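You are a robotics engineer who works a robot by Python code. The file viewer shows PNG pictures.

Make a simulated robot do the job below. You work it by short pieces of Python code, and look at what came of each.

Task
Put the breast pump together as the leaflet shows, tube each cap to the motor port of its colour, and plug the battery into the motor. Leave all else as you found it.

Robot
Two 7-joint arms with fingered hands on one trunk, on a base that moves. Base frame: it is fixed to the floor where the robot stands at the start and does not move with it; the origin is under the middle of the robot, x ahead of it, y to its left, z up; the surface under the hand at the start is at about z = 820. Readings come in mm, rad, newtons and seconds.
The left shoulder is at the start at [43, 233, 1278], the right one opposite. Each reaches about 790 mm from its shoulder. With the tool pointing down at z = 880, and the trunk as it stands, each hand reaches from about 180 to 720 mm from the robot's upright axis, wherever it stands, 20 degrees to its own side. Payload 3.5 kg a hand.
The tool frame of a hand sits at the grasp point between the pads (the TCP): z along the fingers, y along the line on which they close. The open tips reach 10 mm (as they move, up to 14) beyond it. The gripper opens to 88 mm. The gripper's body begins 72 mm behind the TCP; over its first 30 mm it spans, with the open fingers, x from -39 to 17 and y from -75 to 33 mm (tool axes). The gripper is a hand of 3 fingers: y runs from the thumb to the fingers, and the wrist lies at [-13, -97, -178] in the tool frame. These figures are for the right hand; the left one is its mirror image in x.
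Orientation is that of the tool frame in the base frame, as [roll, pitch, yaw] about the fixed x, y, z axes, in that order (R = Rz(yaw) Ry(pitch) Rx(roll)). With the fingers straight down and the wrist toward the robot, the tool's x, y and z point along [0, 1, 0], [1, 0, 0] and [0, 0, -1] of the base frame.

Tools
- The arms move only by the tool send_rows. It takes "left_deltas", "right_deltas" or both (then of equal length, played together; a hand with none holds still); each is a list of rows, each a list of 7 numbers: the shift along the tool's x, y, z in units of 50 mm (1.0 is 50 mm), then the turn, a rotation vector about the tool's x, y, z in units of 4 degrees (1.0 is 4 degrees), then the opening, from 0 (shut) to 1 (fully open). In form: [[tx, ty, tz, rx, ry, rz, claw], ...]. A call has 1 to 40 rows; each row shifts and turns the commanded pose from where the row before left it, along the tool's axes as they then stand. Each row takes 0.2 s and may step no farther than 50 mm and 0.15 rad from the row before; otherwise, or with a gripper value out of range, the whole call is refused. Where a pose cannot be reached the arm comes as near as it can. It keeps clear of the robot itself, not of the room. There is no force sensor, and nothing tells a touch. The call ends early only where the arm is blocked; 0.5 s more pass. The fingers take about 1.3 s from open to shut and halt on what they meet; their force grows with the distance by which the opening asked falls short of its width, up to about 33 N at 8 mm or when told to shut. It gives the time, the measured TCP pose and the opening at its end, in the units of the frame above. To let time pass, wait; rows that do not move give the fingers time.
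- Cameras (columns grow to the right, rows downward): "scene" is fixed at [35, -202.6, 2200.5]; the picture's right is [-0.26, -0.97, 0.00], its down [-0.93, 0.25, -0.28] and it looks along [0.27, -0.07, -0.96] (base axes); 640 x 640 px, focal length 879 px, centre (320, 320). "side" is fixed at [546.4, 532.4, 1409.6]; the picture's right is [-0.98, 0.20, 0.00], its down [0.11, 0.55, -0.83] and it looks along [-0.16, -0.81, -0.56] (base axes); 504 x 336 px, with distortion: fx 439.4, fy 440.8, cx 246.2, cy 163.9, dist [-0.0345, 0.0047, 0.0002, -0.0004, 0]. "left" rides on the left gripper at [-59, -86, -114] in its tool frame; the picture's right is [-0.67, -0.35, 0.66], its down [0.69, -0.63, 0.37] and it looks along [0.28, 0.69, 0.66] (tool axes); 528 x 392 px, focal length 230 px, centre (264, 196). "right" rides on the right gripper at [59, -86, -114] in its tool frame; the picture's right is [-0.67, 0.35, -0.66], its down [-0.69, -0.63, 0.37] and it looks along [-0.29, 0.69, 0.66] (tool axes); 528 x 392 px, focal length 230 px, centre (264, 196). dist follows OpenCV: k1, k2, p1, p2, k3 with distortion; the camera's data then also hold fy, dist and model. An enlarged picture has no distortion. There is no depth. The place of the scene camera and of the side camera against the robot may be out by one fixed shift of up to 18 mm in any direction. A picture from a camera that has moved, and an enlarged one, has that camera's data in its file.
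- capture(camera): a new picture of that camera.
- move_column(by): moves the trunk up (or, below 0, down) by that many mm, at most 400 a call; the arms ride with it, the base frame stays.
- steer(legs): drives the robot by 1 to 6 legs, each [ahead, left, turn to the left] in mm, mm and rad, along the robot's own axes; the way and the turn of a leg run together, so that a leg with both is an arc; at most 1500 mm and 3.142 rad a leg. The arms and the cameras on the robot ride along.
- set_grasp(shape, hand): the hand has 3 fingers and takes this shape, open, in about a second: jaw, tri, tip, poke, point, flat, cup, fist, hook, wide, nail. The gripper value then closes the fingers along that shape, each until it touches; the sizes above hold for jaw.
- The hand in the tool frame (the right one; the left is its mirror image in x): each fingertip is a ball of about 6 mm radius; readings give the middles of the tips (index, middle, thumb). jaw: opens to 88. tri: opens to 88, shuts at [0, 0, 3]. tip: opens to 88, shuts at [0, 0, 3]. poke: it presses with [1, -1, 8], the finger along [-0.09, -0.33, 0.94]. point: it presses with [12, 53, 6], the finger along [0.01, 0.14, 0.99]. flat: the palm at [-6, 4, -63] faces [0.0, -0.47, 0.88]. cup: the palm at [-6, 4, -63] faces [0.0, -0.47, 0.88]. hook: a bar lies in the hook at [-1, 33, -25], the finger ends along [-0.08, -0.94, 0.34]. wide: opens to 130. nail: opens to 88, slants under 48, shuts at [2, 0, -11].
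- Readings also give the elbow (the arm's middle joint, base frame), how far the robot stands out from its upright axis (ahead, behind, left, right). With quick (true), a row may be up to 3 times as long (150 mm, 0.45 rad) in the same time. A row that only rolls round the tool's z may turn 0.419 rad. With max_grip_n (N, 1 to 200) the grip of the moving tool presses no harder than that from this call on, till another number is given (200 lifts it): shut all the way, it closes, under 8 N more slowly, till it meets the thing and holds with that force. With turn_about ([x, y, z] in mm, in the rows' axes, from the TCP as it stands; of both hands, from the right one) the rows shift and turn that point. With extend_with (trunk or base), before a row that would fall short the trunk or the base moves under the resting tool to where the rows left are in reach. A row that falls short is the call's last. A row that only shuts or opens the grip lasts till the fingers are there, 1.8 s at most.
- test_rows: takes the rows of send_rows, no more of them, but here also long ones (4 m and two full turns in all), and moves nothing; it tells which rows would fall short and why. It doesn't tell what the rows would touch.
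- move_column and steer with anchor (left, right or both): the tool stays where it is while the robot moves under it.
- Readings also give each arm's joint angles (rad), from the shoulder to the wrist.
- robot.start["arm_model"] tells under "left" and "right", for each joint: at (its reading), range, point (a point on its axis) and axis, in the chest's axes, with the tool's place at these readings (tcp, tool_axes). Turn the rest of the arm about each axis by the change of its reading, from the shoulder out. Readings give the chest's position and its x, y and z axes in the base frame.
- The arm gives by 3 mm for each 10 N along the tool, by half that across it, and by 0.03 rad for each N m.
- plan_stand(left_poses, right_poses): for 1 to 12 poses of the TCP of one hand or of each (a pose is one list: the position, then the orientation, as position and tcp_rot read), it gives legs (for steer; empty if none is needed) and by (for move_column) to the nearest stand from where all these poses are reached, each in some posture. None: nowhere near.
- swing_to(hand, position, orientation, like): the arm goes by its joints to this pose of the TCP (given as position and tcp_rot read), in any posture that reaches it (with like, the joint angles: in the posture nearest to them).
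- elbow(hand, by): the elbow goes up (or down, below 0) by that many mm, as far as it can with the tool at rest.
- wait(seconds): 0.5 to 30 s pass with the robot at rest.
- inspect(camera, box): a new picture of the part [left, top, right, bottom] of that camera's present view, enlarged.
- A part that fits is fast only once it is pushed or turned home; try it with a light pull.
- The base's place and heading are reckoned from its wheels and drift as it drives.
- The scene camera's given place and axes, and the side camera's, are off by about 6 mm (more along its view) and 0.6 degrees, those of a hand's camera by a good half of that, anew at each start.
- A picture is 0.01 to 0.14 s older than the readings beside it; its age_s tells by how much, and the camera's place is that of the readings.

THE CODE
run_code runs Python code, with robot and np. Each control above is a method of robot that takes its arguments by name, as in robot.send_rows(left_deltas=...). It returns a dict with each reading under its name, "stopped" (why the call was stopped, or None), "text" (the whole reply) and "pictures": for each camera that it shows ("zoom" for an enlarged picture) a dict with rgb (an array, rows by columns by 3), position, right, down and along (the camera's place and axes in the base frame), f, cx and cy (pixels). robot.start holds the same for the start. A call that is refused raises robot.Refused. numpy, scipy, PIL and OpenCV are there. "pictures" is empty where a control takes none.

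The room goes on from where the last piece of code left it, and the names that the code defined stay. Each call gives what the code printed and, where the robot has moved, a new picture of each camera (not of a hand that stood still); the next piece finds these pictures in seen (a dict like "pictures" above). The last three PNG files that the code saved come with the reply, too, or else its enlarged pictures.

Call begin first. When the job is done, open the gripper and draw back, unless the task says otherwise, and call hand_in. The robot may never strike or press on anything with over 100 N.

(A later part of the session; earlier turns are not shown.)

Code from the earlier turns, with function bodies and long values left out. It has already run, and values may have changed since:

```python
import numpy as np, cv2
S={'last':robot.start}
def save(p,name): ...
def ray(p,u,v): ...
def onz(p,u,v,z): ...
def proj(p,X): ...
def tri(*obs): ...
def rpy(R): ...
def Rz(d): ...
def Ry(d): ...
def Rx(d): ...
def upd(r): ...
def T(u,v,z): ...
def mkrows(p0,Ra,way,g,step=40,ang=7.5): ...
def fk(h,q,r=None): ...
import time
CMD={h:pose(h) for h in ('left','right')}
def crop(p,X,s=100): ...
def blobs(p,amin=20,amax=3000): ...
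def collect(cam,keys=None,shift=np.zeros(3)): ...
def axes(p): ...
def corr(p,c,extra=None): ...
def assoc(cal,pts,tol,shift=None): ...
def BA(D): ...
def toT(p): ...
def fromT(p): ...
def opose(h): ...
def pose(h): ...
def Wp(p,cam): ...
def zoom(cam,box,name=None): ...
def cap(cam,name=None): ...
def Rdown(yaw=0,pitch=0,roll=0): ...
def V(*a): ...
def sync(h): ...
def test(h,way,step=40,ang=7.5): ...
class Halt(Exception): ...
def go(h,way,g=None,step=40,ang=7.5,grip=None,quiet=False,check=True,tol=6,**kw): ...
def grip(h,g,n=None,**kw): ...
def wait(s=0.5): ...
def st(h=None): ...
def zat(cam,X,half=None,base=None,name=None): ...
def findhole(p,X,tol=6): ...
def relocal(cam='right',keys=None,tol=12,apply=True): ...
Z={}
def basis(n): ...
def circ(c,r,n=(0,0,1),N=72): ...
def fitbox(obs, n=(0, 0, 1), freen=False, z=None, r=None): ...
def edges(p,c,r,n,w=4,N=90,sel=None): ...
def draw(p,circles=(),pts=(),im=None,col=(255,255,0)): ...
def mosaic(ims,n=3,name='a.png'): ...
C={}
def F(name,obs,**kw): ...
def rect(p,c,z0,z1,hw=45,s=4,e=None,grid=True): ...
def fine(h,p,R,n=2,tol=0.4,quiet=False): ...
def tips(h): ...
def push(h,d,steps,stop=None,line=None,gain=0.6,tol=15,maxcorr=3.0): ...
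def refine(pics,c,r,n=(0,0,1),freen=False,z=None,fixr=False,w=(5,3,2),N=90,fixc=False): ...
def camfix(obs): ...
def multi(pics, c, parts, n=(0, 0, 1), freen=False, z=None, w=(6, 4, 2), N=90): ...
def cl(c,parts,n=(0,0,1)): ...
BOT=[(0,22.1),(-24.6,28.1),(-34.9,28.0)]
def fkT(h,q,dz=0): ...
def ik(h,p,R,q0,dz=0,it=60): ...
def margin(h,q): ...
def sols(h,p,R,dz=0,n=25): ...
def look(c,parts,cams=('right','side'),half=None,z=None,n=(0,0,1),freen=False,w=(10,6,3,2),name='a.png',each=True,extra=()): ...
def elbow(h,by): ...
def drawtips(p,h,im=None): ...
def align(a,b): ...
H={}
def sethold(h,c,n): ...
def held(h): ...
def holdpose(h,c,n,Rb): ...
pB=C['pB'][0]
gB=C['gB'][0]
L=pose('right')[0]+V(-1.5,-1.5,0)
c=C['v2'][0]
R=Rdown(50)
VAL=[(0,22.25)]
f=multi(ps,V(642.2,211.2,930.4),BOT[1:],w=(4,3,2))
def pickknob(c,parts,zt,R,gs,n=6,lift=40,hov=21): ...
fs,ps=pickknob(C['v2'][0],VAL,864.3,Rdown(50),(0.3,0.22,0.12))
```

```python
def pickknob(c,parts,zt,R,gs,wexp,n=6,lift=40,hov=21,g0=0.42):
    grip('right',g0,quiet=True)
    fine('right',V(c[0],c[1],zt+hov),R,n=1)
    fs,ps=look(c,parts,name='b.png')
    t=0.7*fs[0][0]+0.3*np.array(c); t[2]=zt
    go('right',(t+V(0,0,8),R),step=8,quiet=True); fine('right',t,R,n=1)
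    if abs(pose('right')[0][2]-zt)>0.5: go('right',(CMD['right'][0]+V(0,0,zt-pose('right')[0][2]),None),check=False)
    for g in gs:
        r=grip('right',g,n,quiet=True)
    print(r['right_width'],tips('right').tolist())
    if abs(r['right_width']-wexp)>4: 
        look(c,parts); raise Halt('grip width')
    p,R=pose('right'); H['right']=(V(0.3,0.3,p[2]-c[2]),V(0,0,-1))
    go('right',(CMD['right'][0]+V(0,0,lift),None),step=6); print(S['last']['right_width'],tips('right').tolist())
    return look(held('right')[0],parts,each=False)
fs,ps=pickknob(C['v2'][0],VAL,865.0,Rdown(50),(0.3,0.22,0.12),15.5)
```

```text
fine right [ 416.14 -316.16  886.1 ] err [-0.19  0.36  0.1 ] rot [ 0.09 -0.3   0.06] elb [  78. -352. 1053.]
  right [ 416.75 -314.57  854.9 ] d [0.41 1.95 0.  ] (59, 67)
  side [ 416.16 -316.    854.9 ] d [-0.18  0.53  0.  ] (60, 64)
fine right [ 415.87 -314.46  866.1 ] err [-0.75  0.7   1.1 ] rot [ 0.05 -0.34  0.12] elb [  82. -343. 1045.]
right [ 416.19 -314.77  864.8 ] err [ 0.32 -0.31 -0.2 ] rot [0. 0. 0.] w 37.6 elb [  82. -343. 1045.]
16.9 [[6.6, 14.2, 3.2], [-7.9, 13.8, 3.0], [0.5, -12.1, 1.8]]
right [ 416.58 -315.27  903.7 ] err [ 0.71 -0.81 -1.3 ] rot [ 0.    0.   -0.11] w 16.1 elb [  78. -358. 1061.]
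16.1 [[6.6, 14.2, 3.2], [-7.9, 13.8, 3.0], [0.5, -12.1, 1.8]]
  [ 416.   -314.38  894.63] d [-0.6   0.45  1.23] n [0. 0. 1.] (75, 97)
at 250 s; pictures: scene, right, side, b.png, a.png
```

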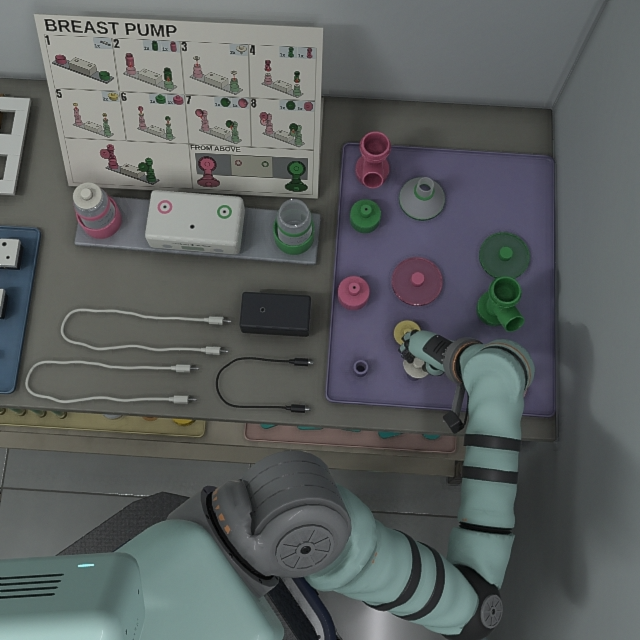

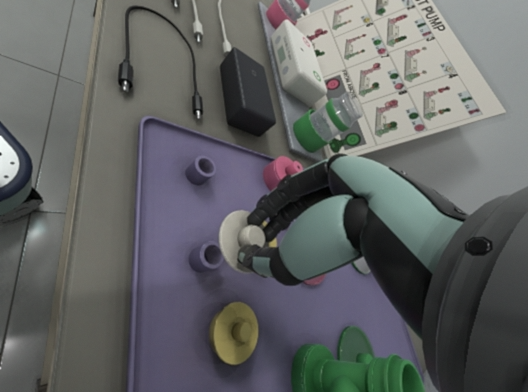

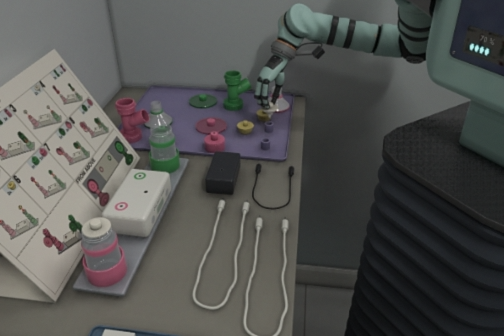

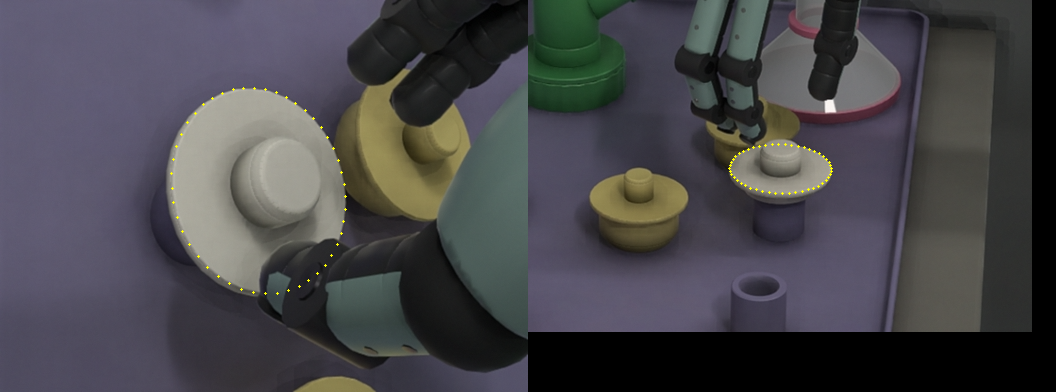

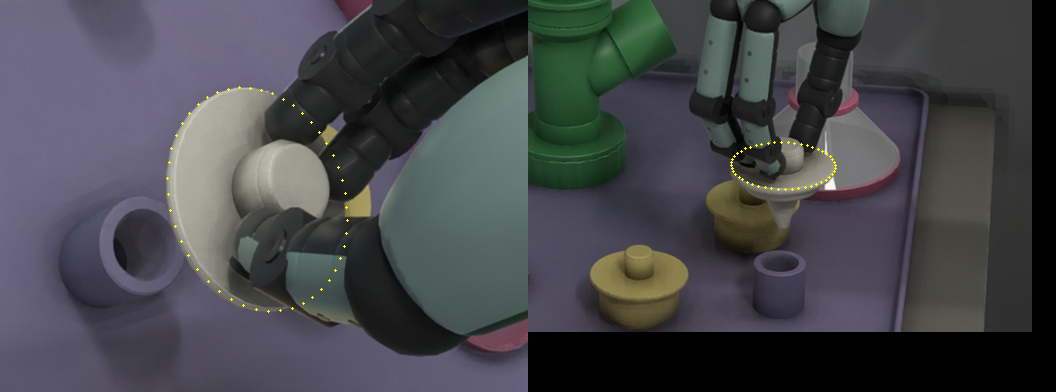

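```python
def relcheck(tc,tparts,hparts,cams=('right','side'),half=None,w=(8,5,3,2),hz=0):
    c,n=held('right'); half=half or {}
    ps=[zat(k,c+V(0,0,hz),half.get(k,{'right':55,'left':55,'side':30}.get(k))) for k in cams]
    ft=[multi([p],tc,tparts,z=tc[2]) for p in ps]
    qs=[]
    for k,p,f in zip(cams,ps,ft):
        q=dict(p)
        if k in('right','left'): q['position']=p['position']+(tc-f[0])
        qs.append(q); print(' target seen by',k,f[0]-tc,f[2])
    fh=multi(qs,c,hparts,w=w); print(' held',fh[0],'rel',fh[0]-tc,fh[2],'pred',c-tc)
    mosaic([draw(q,cl(fh[0],hparts)+cl(tc,tparts)) for q in qs],3)
    return fh[0]-tc
R=Rdown(40)
go('right',[(V(450,-290,990),Rdown(50)),(V(gB[0],gB[1],1000),R)])
go('right',holdpose('right',gB+V(0,0,35),(0,0,1),R),step=15)
fine('right',*holdpose('right',gB+V(0,0,14),(0,0,1),R),n=1)
e=relcheck(gB,BOT[1:],VAL)
```

```text
right [ 637.06 -114.13  997.3 ] err [ 0.88 -2.5  -2.7 ] rot [-0.06  0.07 -0.25] w 13.1 elb [ 337. -330. 1090.]
right [ 636.46 -112.11  973.6 ] err [ 0.32 -0.06 -2.65] rot [-0.06  0.07 -0.25] w 13.0 elb [ 330. -327. 1076.]
fine right [ 638.35 -113.57  957.3 ] err [ 2.21 -1.52  2.05] rot [-0.02  0.03 -0.31] elb [ 327. -326. 1069.]
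 target seen by right [-0.21  1.07  0.  ] (46, 70)
 target seen by side [-0.17 -0.06  0.  ] (67, 86)
 held [ 639.3  -112.19  944.89] rel [ 3.12 -0.55 13.94] (93, 117) pred [ 2.21 -1.52 16.05]
at 255 s; pictures: scene, right, side, a.png
```

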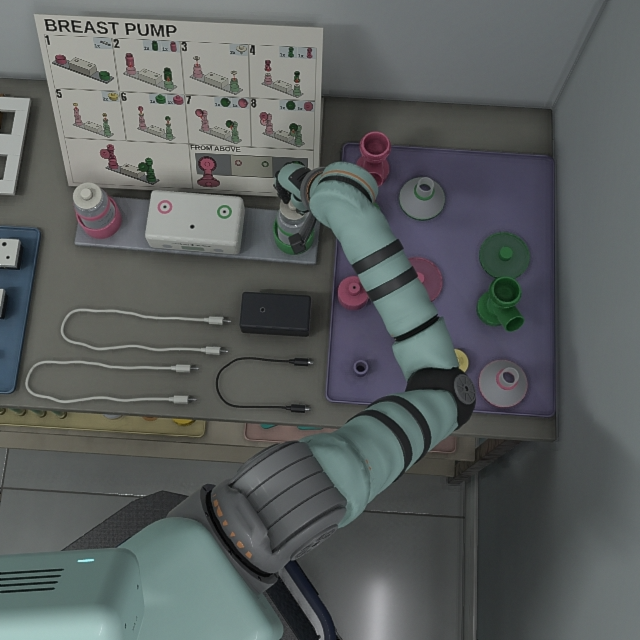

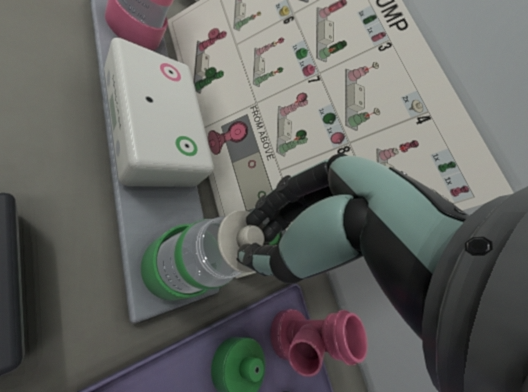

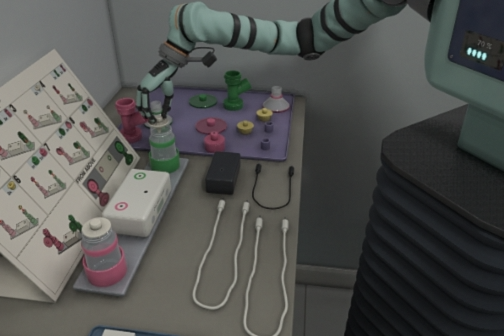

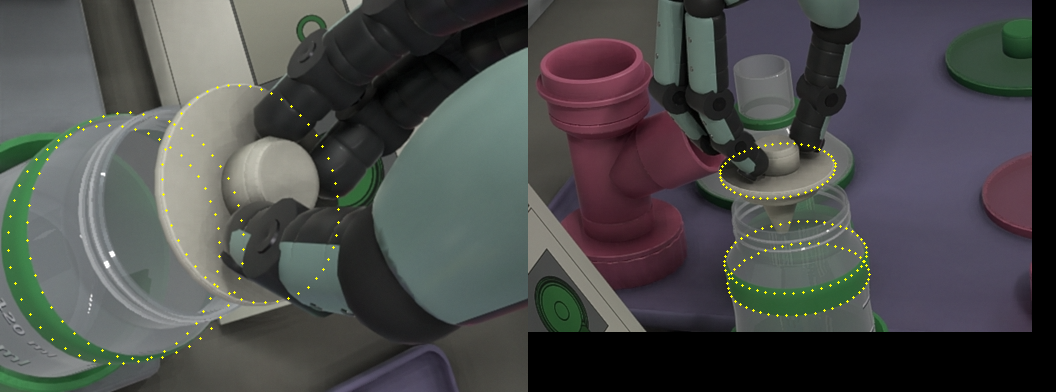

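```python
L=pose('right')[0]-e*V(1,1,0)
go('right',(CMD['right'][0]-e*V(1,1,0)+V(0,0,-4),None),check=False)
push('right',(0,0,-1),[3,3,2,1.5,1.5],stop=2.5,line=L,gain=0.3)
e=relcheck(gB,BOT[1:],VAL)
```

```text
right [ 633.18 -112.72  953.7 ] err [-2.05  0.3   0.4 ] rot [ 0.09 -0.02  0.17] w 13.0 elb [ 323. -327. 1067.]
meas [ 634.9  -113.71  951.1 ] lag 0.8 side [-0.33 -0.69  0.  ] rot [ 0.09 -0.02  0.17] w 13.0 tipz [2.8 2.6 2.2]
meas [ 634.99 -113.36  946.2 ] lag -1.1 side [-0.24 -0.34  0.  ] rot [-0.04  0.04  0.17] w 13.0 tipz [2.8 2.6 2.2]
meas [ 635.14 -112.26  944.4 ] lag -0.9 side [-0.09  0.76  0.  ] rot [-0.04  0.04  0.17] w 13.0 tipz [2.8 2.6 2.2]
meas [ 634.82 -114.38  944.  ] lag 0.2 side [-0.41 -1.36  0.  ] rot [ 0.04 -0.05  0.17] w 13.0 tipz [2.8 2.6 2.2]
meas [ 634.94 -113.81  943.6 ] lag 1.3 side [-0.29 -0.79  0.  ] rot [ 0.04 -0.05  0.17] w 13.2 tipz [2.8 2.6 2.2]
 target seen by right [-0.08  1.16  0.  ] (22, 41)
 target seen by side [0.46 0.19 0.  ] (70, 98)
 held [ 637.67 -111.99  930.96] rel [ 1.49 -0.36  0.01] (67, 88) pred [-1.2  -1.75  2.35]
at 258 s; pictures: scene, right, side, a.png
```

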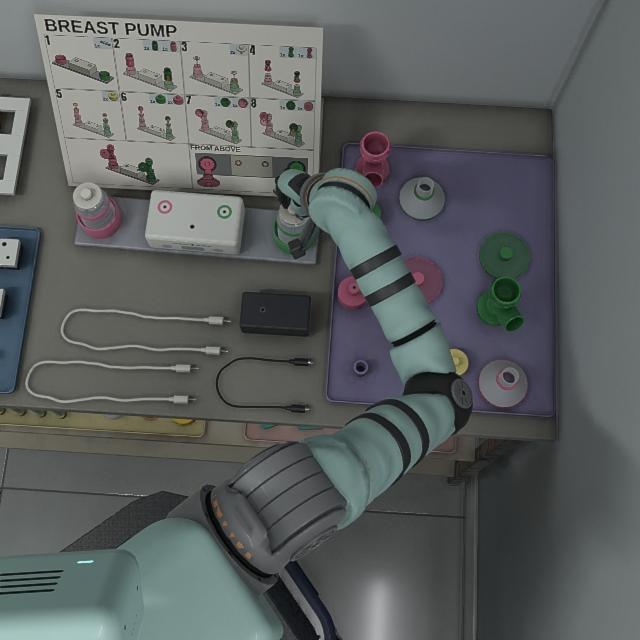

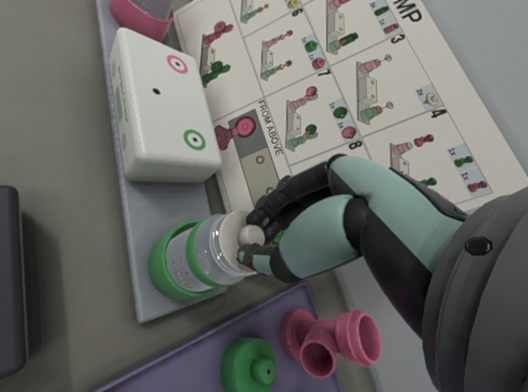

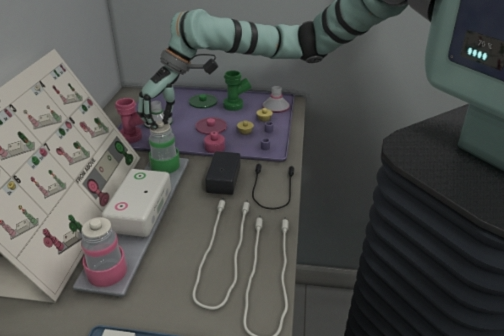

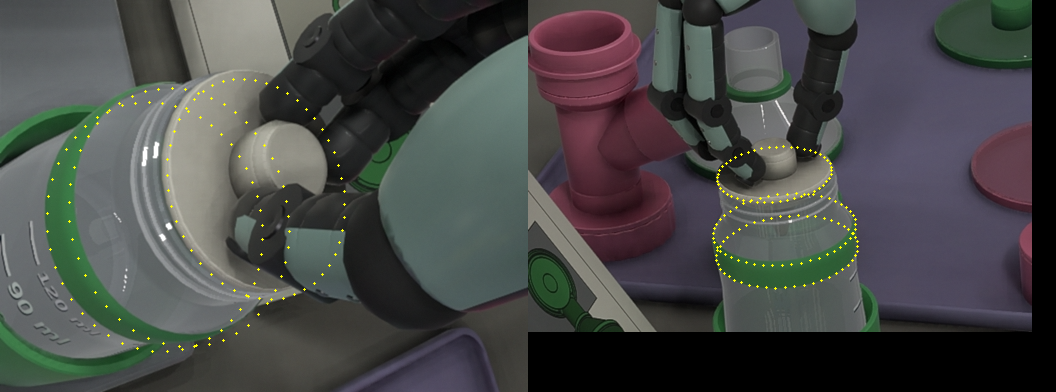

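```python
push('right',(0,0,1),[1.5])
grip('right',0.3,quiet=True); grip('right',0.42,quiet=True)
go('right',(CMD['right'][0]+V(0,0,60),None),step=15)
c=C['pconn_top'][0]; R=Rdown(35)
go('right',[(V(660,-240,1010),R),(V(c[0],c[1],975),R)],g=0.75)
print(test('right',(V(c[0],c[1],911),R)))
fs,ps=look(gB+V(0,0,2),VAL,cams=('scene','side'),each=False,w=(6,4,2),extra=cl(gB,BOT[1:]),name='b.png'); gV=fs[0][0]
print(multi(ps,gB,BOT[1:]))
F('gconn_port',[('s3',(322,529,435,622))],n=(-.74,-.52,.43),freen=True,z=891.2,r=16.8)
print(C['gconn_port'][0]-C['gconn_top'][0], C['pconn_port'][0]-C['pconn_top'][0])
fs,ps=look(c,[(0,22.0)])
```

```text
meas [ 634.59 -114.35  944.1 ] lag -0.3 side [-1.57 -1.73  0.  ] rot [-0.04  0.04  0.17] w 13.0 tipz [2.7 2.6 2.2]
right [ 636.31 -112.59 1003.1 ] err [ 0.15  0.03 -0.7 ] rot [ 0.04 -0.05  0.17] w 35.6 elb [ 340. -336. 1097.]
right [ 765.68 -233.2   975.1 ] err [ 1.75 -0.24  0.1 ] rot [0.24 0.35 0.51] w 67.1 elb [ 406. -284. 1129.]
every row is in reach
  [ 637.15 -111.68  933.09] d [ 0.97 -0.04  0.14] n [0. 0. 1.] (121, 151)
(array([ 636.51, -111.3 ,  931.15]), array([0., 0., 1.]), (131, 173))
gconn_port [ 489.57 -462.92  891.2 ] 16.8 [ 0. -0. -0.  0.  0. -0.] -> [ 489.42 -462.31  891.2 ] 16.81 [-0.82 -0.38  0.43] (82, 83)
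[-42.36 -20.01 -33.79] [-46.76   0.18 -33.97]
  right [ 763.01 -231.47  925.36] d [-0.92  1.49  0.  ] (47, 72)
  side [ 764.05 -233.11  925.36] d [ 0.12 -0.15  0.  ] (67, 70)
at 264 s; pictures: scene, right, side, b.png, a.png
```

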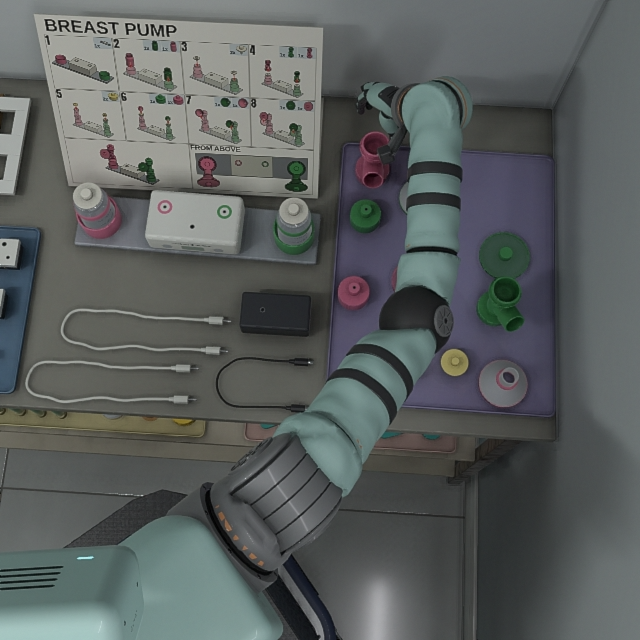

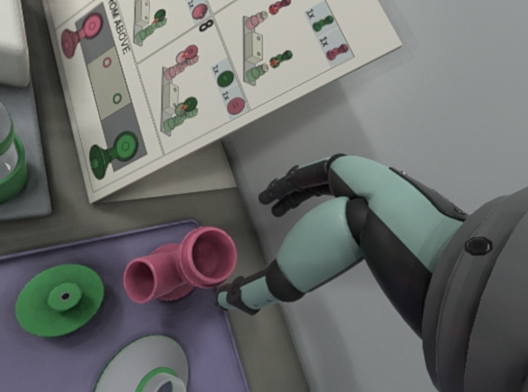

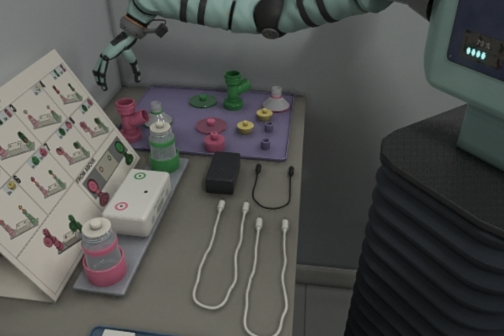

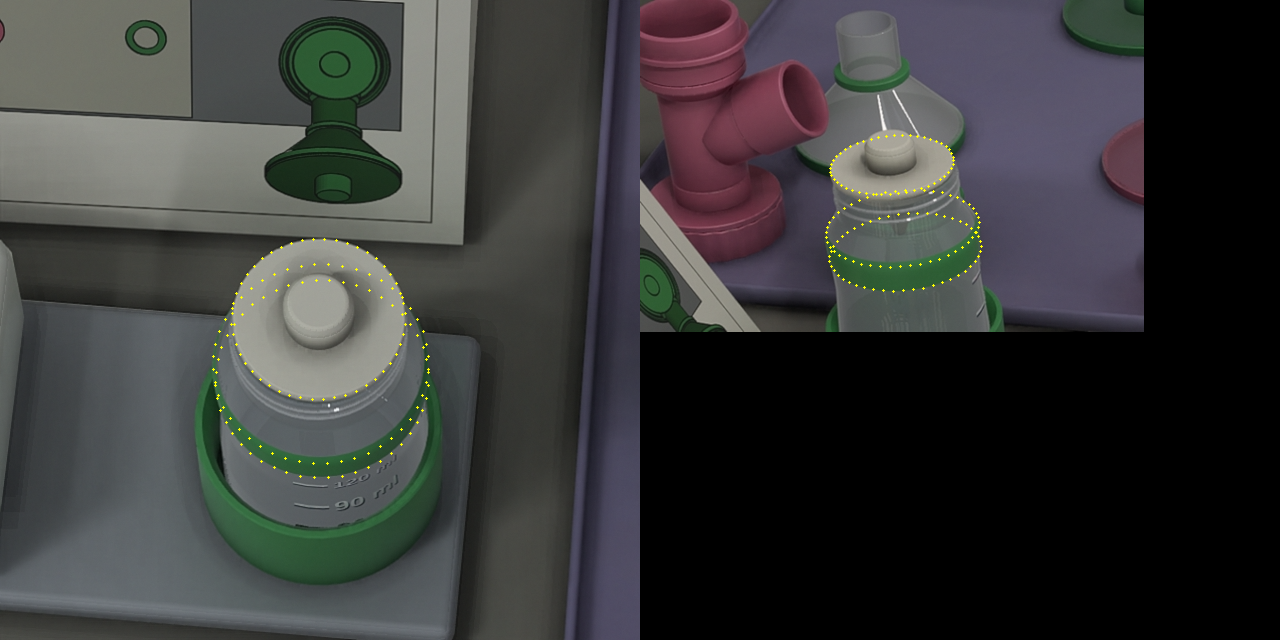

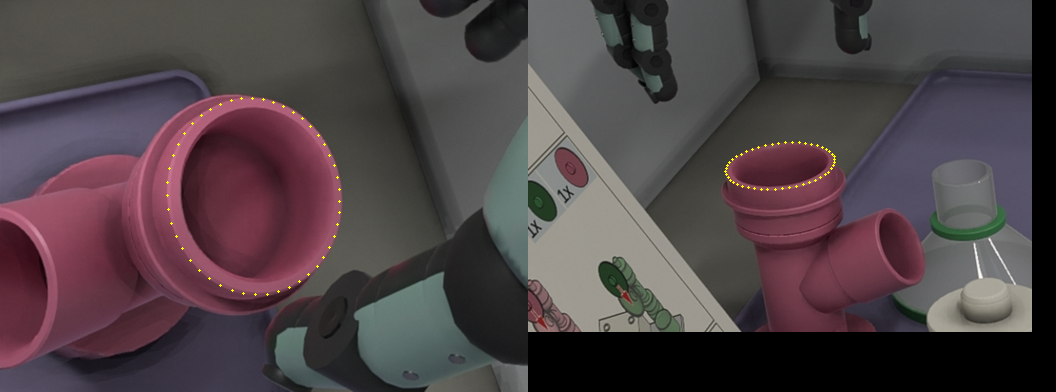

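```python
t=V(763.4,-232,911)
go('right',(t+V(0,0,20),R),step=15); fine('right',t,R,n=1)
for g in (0.6,0.52,0.46,0.36):
    r=grip('right',g,6,quiet=True); print(g,r['right_width'],tips('right').tolist())
r=grip('right',0.33,10,quiet=True); print(r['right_width'],tips('right').tolist())
CON=[(0,22.0),(-85.5,28.2)]
p,R=pose('right'); H['right']=(V(0,0,p[2]-925.2),V(0,0,-1))
go('right',(CMD['right'][0]+V(0,0,20),None),step=5); print(S['last']['right_width'],tips('right').tolist())
c,n=held('right')
a=zat('right',c-V(0,0,40),85); d=zat('side',c-V(0,0,50),36)
cs=cl(c,CON+[(-101.3,28.2)])
mosaic([draw(x,cs) for x in(a,d)])
```

```text
right [ 763.44 -231.33  928.2 ] err [ 0.04  0.67 -2.8 ] rot [0.04 0.14 0.51] w 67.1 elb [ 405. -275. 1113.]
fine right [ 763.71 -232.4   911.1 ] err [ 0.31 -0.4   0.1 ] rot [0.07 0.3  0.11] elb [ 407. -272. 1107.]
0.6 52.9 [[7.5, 33.1, 4.2], [-7.8, 32.0, 2.7], [-0.4, -31.8, 2.4]]
0.52 45.8 [[7.9, 28.6, 4.2], [-8.8, 28.3, 3.3], [0.5, -28.8, 2.8]]
0.46 40.4 [[8.2, 27.1, 2.5], [-8.3, 26.6, 2.7], [-0.1, -26.3, 1.8]]
0.36 38.5 [[8.4, 26.6, 4.2], [-7.9, 24.4, 2.5], [0.2, -26.6, 3.0]]
37.3 [[8.4, 26.6, 4.2], [-8.0, 23.7, 3.2], [-0.6, -24.7, 2.7]]
right [ 762.64 -232.98  931.3 ] err [-1.07 -0.58  0.2 ] rot [-0.09 -0.07 -0.11] w 37.3 elb [ 400. -276. 1111.]
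37.3 [[8.4, 26.6, 4.2], [-8.0, 23.7, 3.2], [-0.6, -24.7, 2.7]]
at 271 s; pictures: scene, right, side, a.png
```

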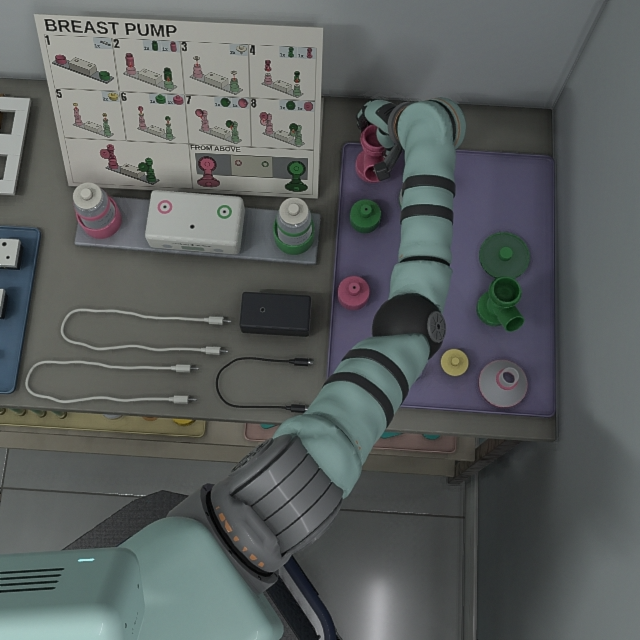

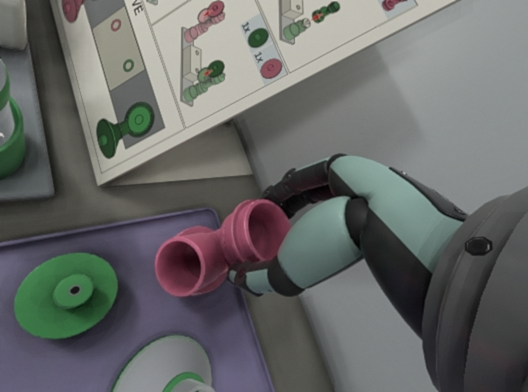

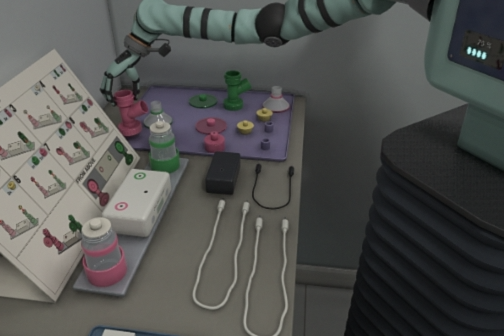

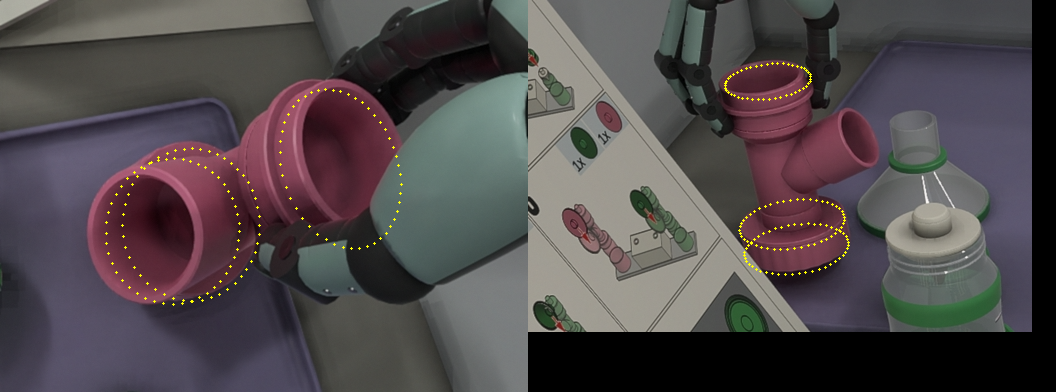

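```python
g=C['gconn_top'][0]; pics=[Z['s3'],Z['d5'],Z['d3']]
out=[]
for o,r in [(0,22),(0,18.8),(-8.5,24.6),(-85.5,27.8),(-101.3,28.2)]:
    f=refine(pics,g+V(0,0,o),r,w=(3,2)); print(o,r,f[0]-g,f[1],f[3]); out.append(f)
mosaic([draw(p,out) for p in pics[:2]],2,'b.png')
pV=V(642.1,211.2,932.6)
R=Rdown(35-1.3)
p=CMD['right'][0]
go('right',[(V(740,-240,960),None,15),(V(660,-240,1060),R,25),(V(600,0,1075),R,30),(V(pV[0],pV[1],1070),R,30)])
fine('right',V(pV[0],pV[1],1035),R,n=1)
c,n=held('right')
a=zat('right',c-V(0,0,60),95); d=zat('side',c-V(0,0,70),62); s=zat('scene',c-V(0,0,70))
cs=cl(c,CON+[(-101.3,28.2)])+cl(pV,VAL)
mosaic([draw(x,cs) for x in(a,d)])
```

```text
0 22 [ 0.02 -0.01 -0.1 ] 22.0 (203, 248)
0 18.8 [-0.    0.01  0.88] 19.5 (245, 264)
-8.5 24.6 [ 0.05 -0.05 -7.15] 24.67 (203, 224)
-85.5 27.8 [ -0.02   0.14 -83.86] 28.12 (174, 185)
-101.3 28.2 [  -0.16    0.18 -100.85] 28.06 (125, 157)
right [ 642.13  211.8  1071.4 ] err [0.03 0.6  1.4 ] rot [ 0.08 -0.33 -0.02] w 37.3 elb [ 460. -101. 1148.]
fine right [ 641.8   210.31 1033.6 ] err [-0.3  -0.89 -1.4 ] rot [-0.09 -0.17 -0.08] elb [ 455. -108. 1134.]
at 278 s; pictures: scene, right, side, b.png, a.png
```

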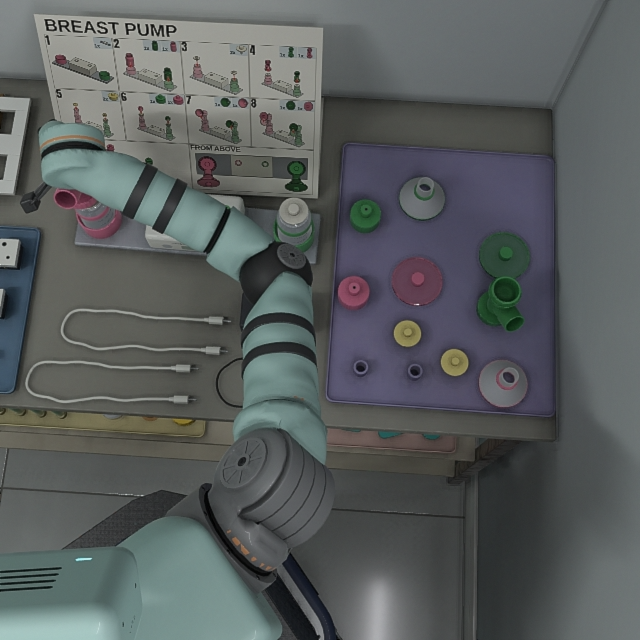

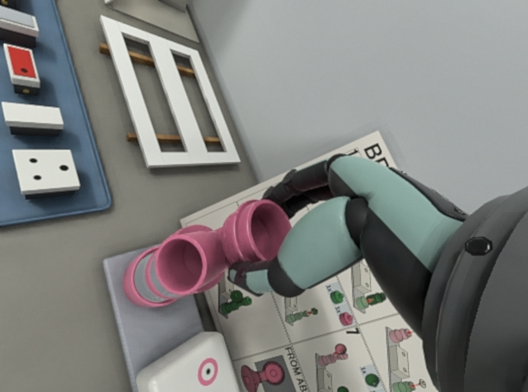

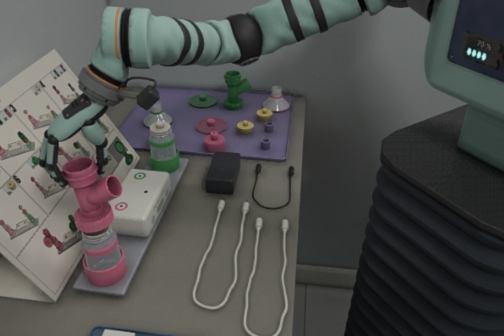

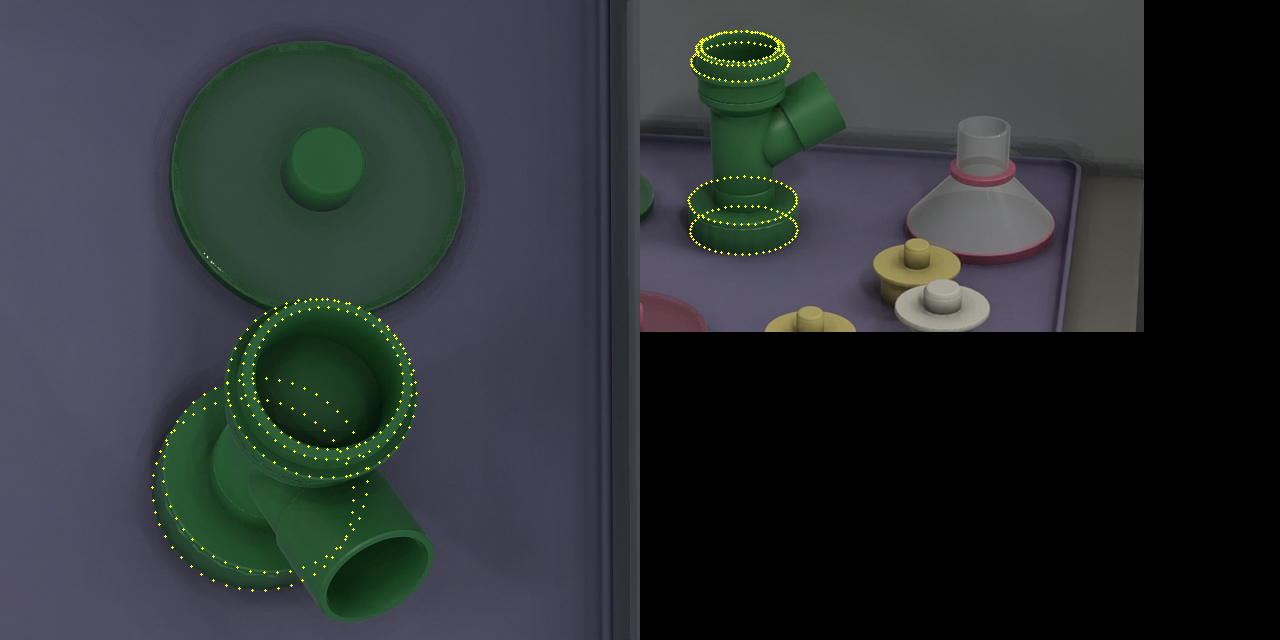

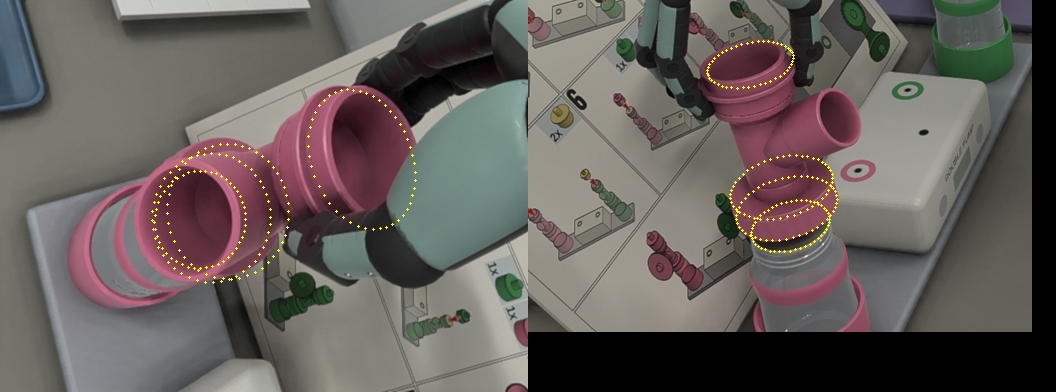

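```python
CON=[(0,22),(0.5,19.3),(-7.2,24.67),(-83.9,28.1),(-100.85,28.06)]
def confit(c,n=(0,0,1),cams=('right','side'),name='a.png',w=(10,6,3,2)):
    ps=[]
    for k in cams:
        b=cap(k)
        if k in('side','scene'): ps+=[zat(k,c-V(0,0,15),base=b),zat(k,c-V(0,0,100),base=b)]
        else: ps.append(zat(k,c-V(0,0,40),75,b))
    f=multi(ps,c,CON,n=n,freen=True,w=w); print('top',f[0],'n',f[1].round(3)*57.3,'bottom',f[0]-f[1]*100.85,f[2])
    mosaic([draw(p,cl(f[0],CON,f[1])) for p in ps],3,name); return f,ps
f,ps=confit(c)
f2=multi(ps[1:],f[0],CON,n=f[1],freen=True,z=f[0][2],w=(4,2)); print(f2,f2[0]-f2[1]*100.85)
print(multi([ps[2]],V(642.8,211.9,930.5),BOT[1:],z=930.5), c)
```

```text
top [ 642.33  210.63 1049.99] n [ 2.01 -1.72 57.24] bottom [638.8  213.61 949.25] (200, 316)
(array([ 642.41,  210.2 , 1049.99]), array([ 0.04, -0.05,  1.  ]), (127, 213)) [638.73 215.03 949.33]
(array([642.53, 212.44, 930.5 ]), array([0., 0., 1.]), (35, 56)) [ 641.76  210.34 1047.6 ]
at 278 s; pictures: a.png
```

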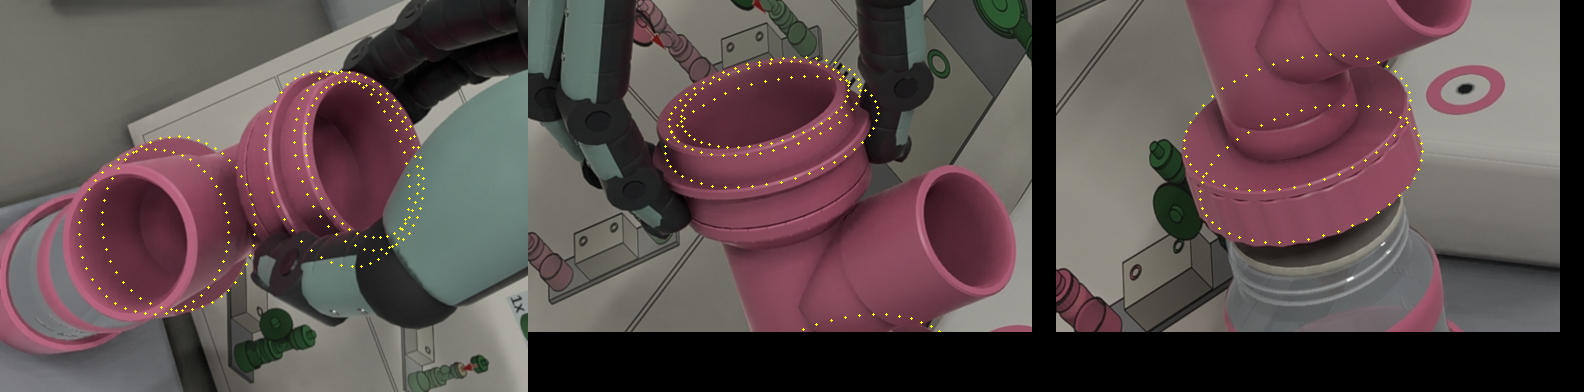

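```python
def gradim(p):
    if 'gx' not in p:
        im=cv2.GaussianBlur(np.sqrt(p['rgb'].astype(np.float32))*16,(0,0),1.2)
        p['gx']=cv2.Sobel(im,cv2.CV_32F,1,0)/8; p['gy']=cv2.Sobel(im,cv2.CV_32F,0,1)/8
    return p['gx'],p['gy']
def score(pics,c,n,parts,N=72,sat=3.0):
    s=0
    for p in pics:
        gx,gy=gradim(p); Hh,Ww=gx.shape[:2]
        for o,r in parts:
            uv=proj(p,circ(c+n*o,r,n,N)); t=np.roll(uv,-1,0)-np.roll(uv,1,0); t/=np.linalg.norm(t,axis=1)[:,None]
            m=(uv-0.5).astype(np.float32)[None]
            a=cv2.remap(gx,m[...,0],m[...,1],cv2.INTER_LINEAR)[0]; b=cv2.remap(gy,m[...,0],m[...,1],cv2.INTER_LINEAR)[0]
            gn=np.linalg.norm(a*t[:,1:2]-b*t[:,0:1],axis=1); gt=np.linalg.norm(a*t[:,0:1]+b*t[:,1:2],axis=1)
            s+=np.tanh(np.maximum(gn-2*gt,0)/sat).sum()
    return s
from scipy.optimize import differential_evolution
def gfit(pics,c,parts,n=(0,0,1),rng_=(5,5,4),tilt=0,polish=True,it=25):
    c=np.array(c,float); a,b,n0=basis(n); rg=np.r_[rng_,np.radians(tilt),np.radians(tilt)]; mk=rg>0
    def un(y):
        x=np.zeros(5); x[mk]=y; nn=n0+x[3]*a+x[4]*b; return c+x[:3],nn/np.linalg.norm(nn)
    s=differential_evolution(lambda y:-score(pics,*un(y),parts),[(-r,r) for r in rg[mk]],maxiter=it,popsize=14,seed=1,polish=False,tol=1e-3)
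    cc,nn=un(s.x)
    if polish:
        f=multi(pics,cc,parts,n=nn,freen=tilt>0,z=cc[2] if rng_[2]==0 else None,w=(2,2)); return f[0],f[1],(f[2],round(-s.fun))
    return cc,nn,round(-s.fun)
t0=time.time()
ft=gfit(ps[:2],c,CON[:3]); fb=gfit([ps[0],ps[2]],c,CON[3:],rng_=(6,6,4)); print(ft,fb,time.time()-t0)
f=gfit(ps,ft[0],CON,rng_=(2,2,2),tilt=4); print(f,f[0]-f[1]*100.85)
mosaic([draw(p,cl(f[0],CON,f[1])) for p in ps],3)
```

```text
(array([ 645.46,  210.52, 1049.35]), array([0., 0., 1.]), ((160, 258), 228)) (array([ 639.85,  213.17, 1048.24]), array([0., 0., 1.]), ((97, 152), 118)) 1.8079173564910889
(array([ 645.21,  210.59, 1049.04]), array([ 0.06, -0.04,  1.  ]), ((296, 443), 385)) [638.95 214.51 948.46]
at 278 s; pictures: a.png
```

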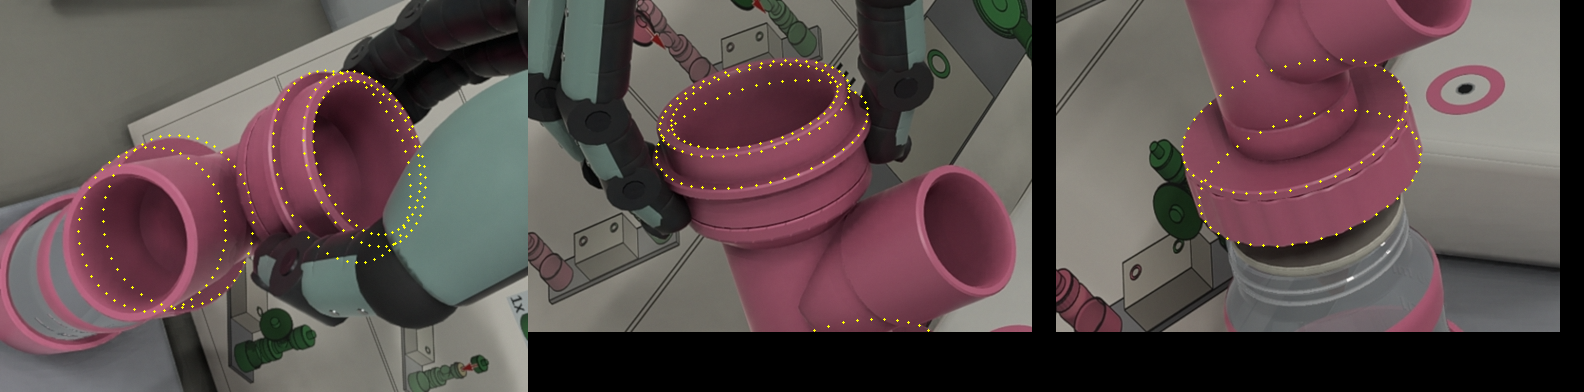

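```python
sethold('right',f[0],f[1])
tg=V(642.4,211.6,0)
fine('right',*holdpose('right',tg+V(0,0,1043),(0,0,1),Rdown(33.7)),n=2)
def confit(cams=('right','side'),name='a.png',tilt=3):
    c,n=held('right'); ps=[]
    for k in cams:
        b=cap(k)
        if k in('side','scene'): ps+=[zat(k,c-V(0,0,15),base=b),zat(k,c-V(0,0,100),base=b)]
        else: ps.append(zat(k,c-V(0,0,40),75,b))
    f=gfit(ps,c,CON,n=n,rng_=(3,3,3),tilt=tilt,it=35); print('top',f[0],'n deg',f[1]*57.3,'bottom',f[0]-f[1]*100.85,f[2],'pred',c)
    mosaic([draw(p,cl(f[0],CON,f[1])) for p in ps],3,name); return f,ps
f,ps=confit()
```

```text
in hand [ -1.71   3.02 -15.43] [-0.07  0.03 -1.  ]
fine right [ 638.66  210.5  1026.9 ] err [-1.29 -0.22 -0.5 ] rot [-0.35 -0.22 -0.13] elb [ 451. -105. 1131.]
top [ 642.64  212.63 1041.29] n deg [ 0.24  0.37 57.3 ] bottom [642.22 211.99 940.44] ((336, 527), 424) pred [ 641.05  211.47 1042.5 ]
at 279 s; pictures: scene, right, side, a.png
```

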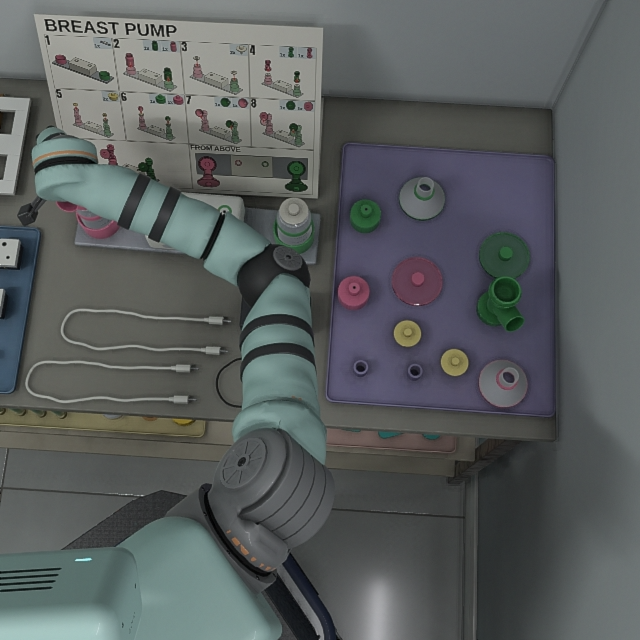

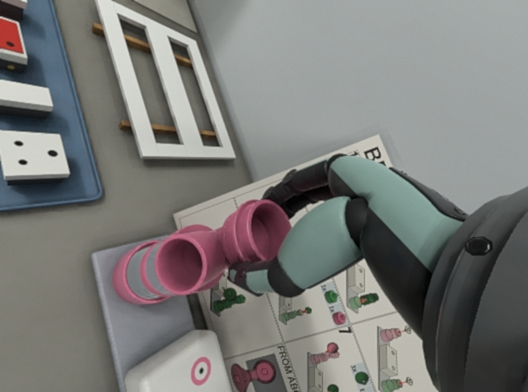

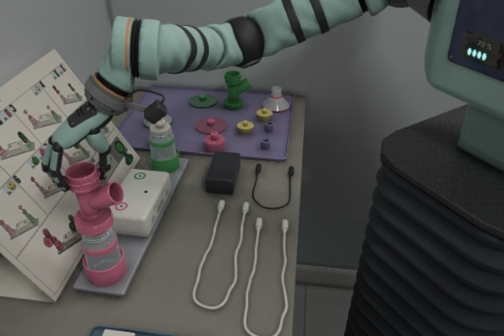

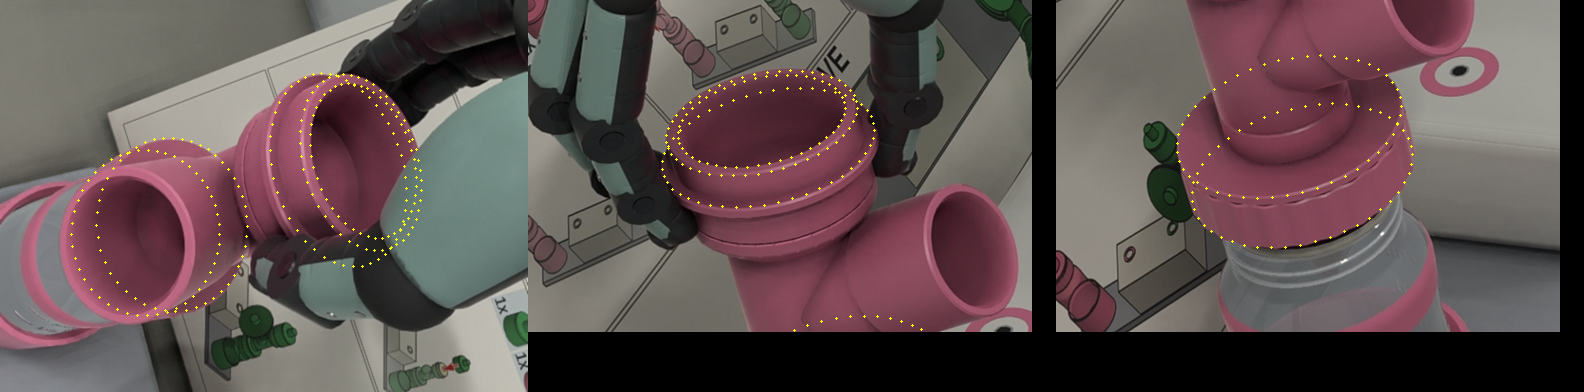

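```python
L=pose('right')[0]+V(0.6,0.3,0)
push('right',(0,0,-1),[5,4,3,3,2,2,2,2,2],stop=3.0,line=L,gain=0.3)
f,ps=confit()
```

```text
meas [ 639.53  209.53 1021.  ] lag -0.9 side [ 0.27 -1.27  0.  ] rot [0. 0. 0.] w 36.8 tipz [2.8 3.2 2.1]
meas [ 640.8   211.98 1018.1 ] lag 0.2 side [1.53 1.18 0.  ] rot [0. 0. 0.] w 36.8 tipz [2.8 3.2 2.1]
meas [ 639.88  209.75 1015.3 ] lag 0.4 side [ 0.61 -1.04  0.  ] rot [0. 0. 0.] w 36.8 tipz [2.8 3.2 2.1]
meas [ 639.11  210.44 1012.5 ] lag 0.6 side [-0.16 -0.36  0.  ] rot [0. 0. 0.] w 36.8 tipz [2.8 3.2 2.1]
meas [ 640.5   210.71 1010.6 ] lag 0.7 side [ 1.23 -0.09  0.  ] rot [0. 0. 0.] w 36.8 tipz [2.8 3.2 2.1]
meas [ 640.2   211.24 1010.  ] lag 2.1 side [0.94 0.45 0.  ] rot [ 0.03 -0.05  0.  ] w 36.8 tipz [2.8 3.2 2.1]
meas [ 639.72  211.71 1009.5 ] lag 3.6 side [0.46 0.92 0.  ] rot [ 0.19 -0.08  0.07] w 37.3 tipz [3.2 3.2 2.1]
top [ 641.78  212.42 1024.37] n deg [-0.28  0.48 57.3 ] bottom [642.27 211.57 923.53] ((332, 518), 419) pred [ 642.09  212.63 1025.11]
at 283 s; pictures: scene, right, side, a.png
```

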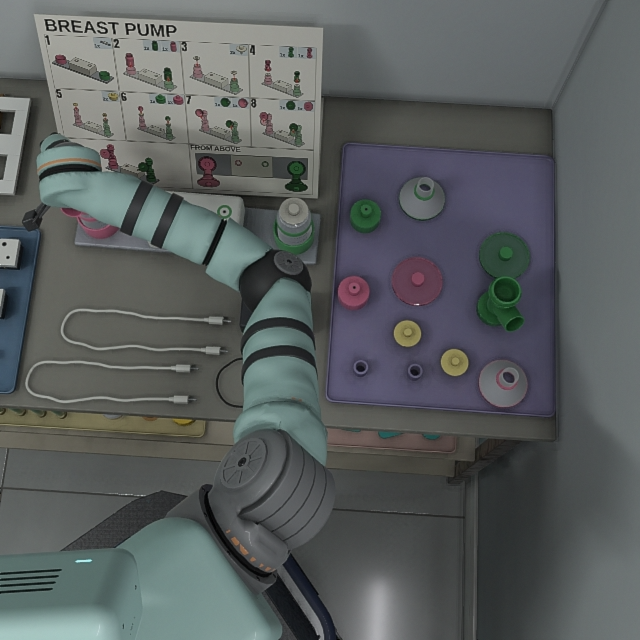

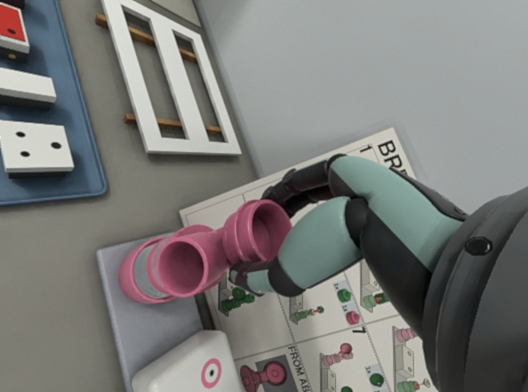

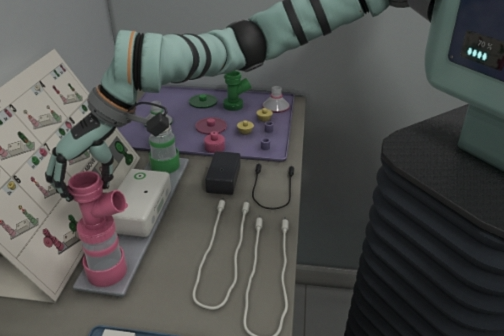

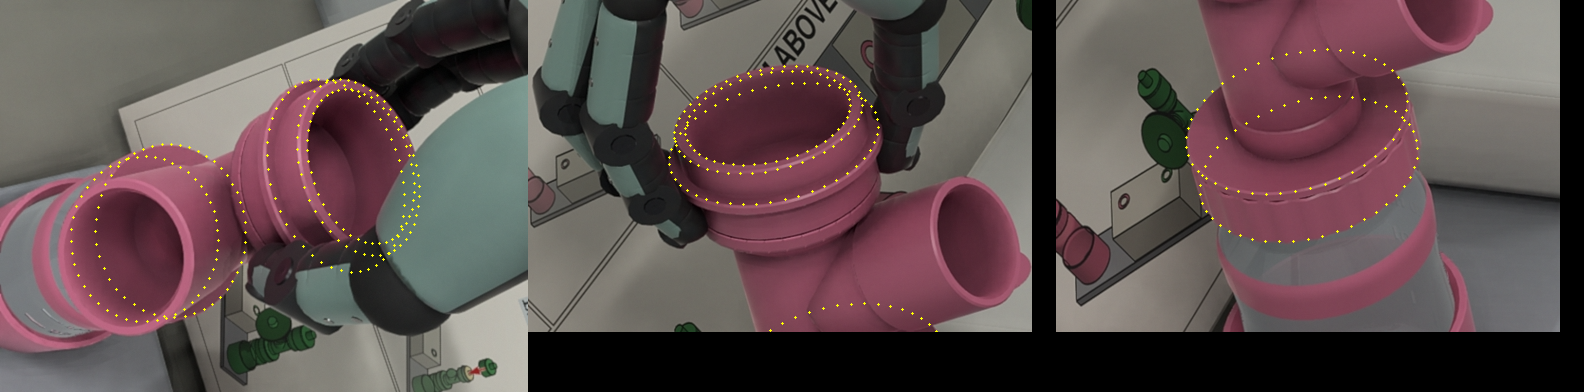

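```python
grip('right',0.3,14,quiet=True)
push('right',(0,0,-1),[1.5,1.5,1.5,1.5],stop=7.5)
wait(0.5)
f,ps=confit()
```

```text
meas [ 639.95  211.68 1009.2 ] lag 4.8 side [2.43 0.76 0.  ] rot [ 0.16 -0.24  0.08] w 36.4 tipz [3.8 3.1 1.6]
meas [ 637.65  210.36 1008.8 ] lag 5.9 side [ 0.14 -0.57  0.  ] rot [ 0.16 -0.24  0.08] w 36.4 tipz [3.8 3.1 1.6]
meas [ 639.87  212.5  1008.3 ] lag 6.9 side [2.35 1.58 0.  ] rot [ 0.16 -0.24  0.08] w 36.4 tipz [3.8 3.1 1.6]
meas [ 639.43  212.56 1008.  ] lag 8.1 side [1.91 1.64 0.  ] rot [ 0.16 -0.24  0.08] w 36.4 tipz [3.8 3.1 1.6]
top [ 640.76  213.68 1024.54] n deg [-0.44  0.63 57.29] bottom [641.54 212.56 923.7 ] ((341, 486), 410) pred [ 640.24  212.97 1022.82]
at 286 s; pictures: scene, side, a.png
```

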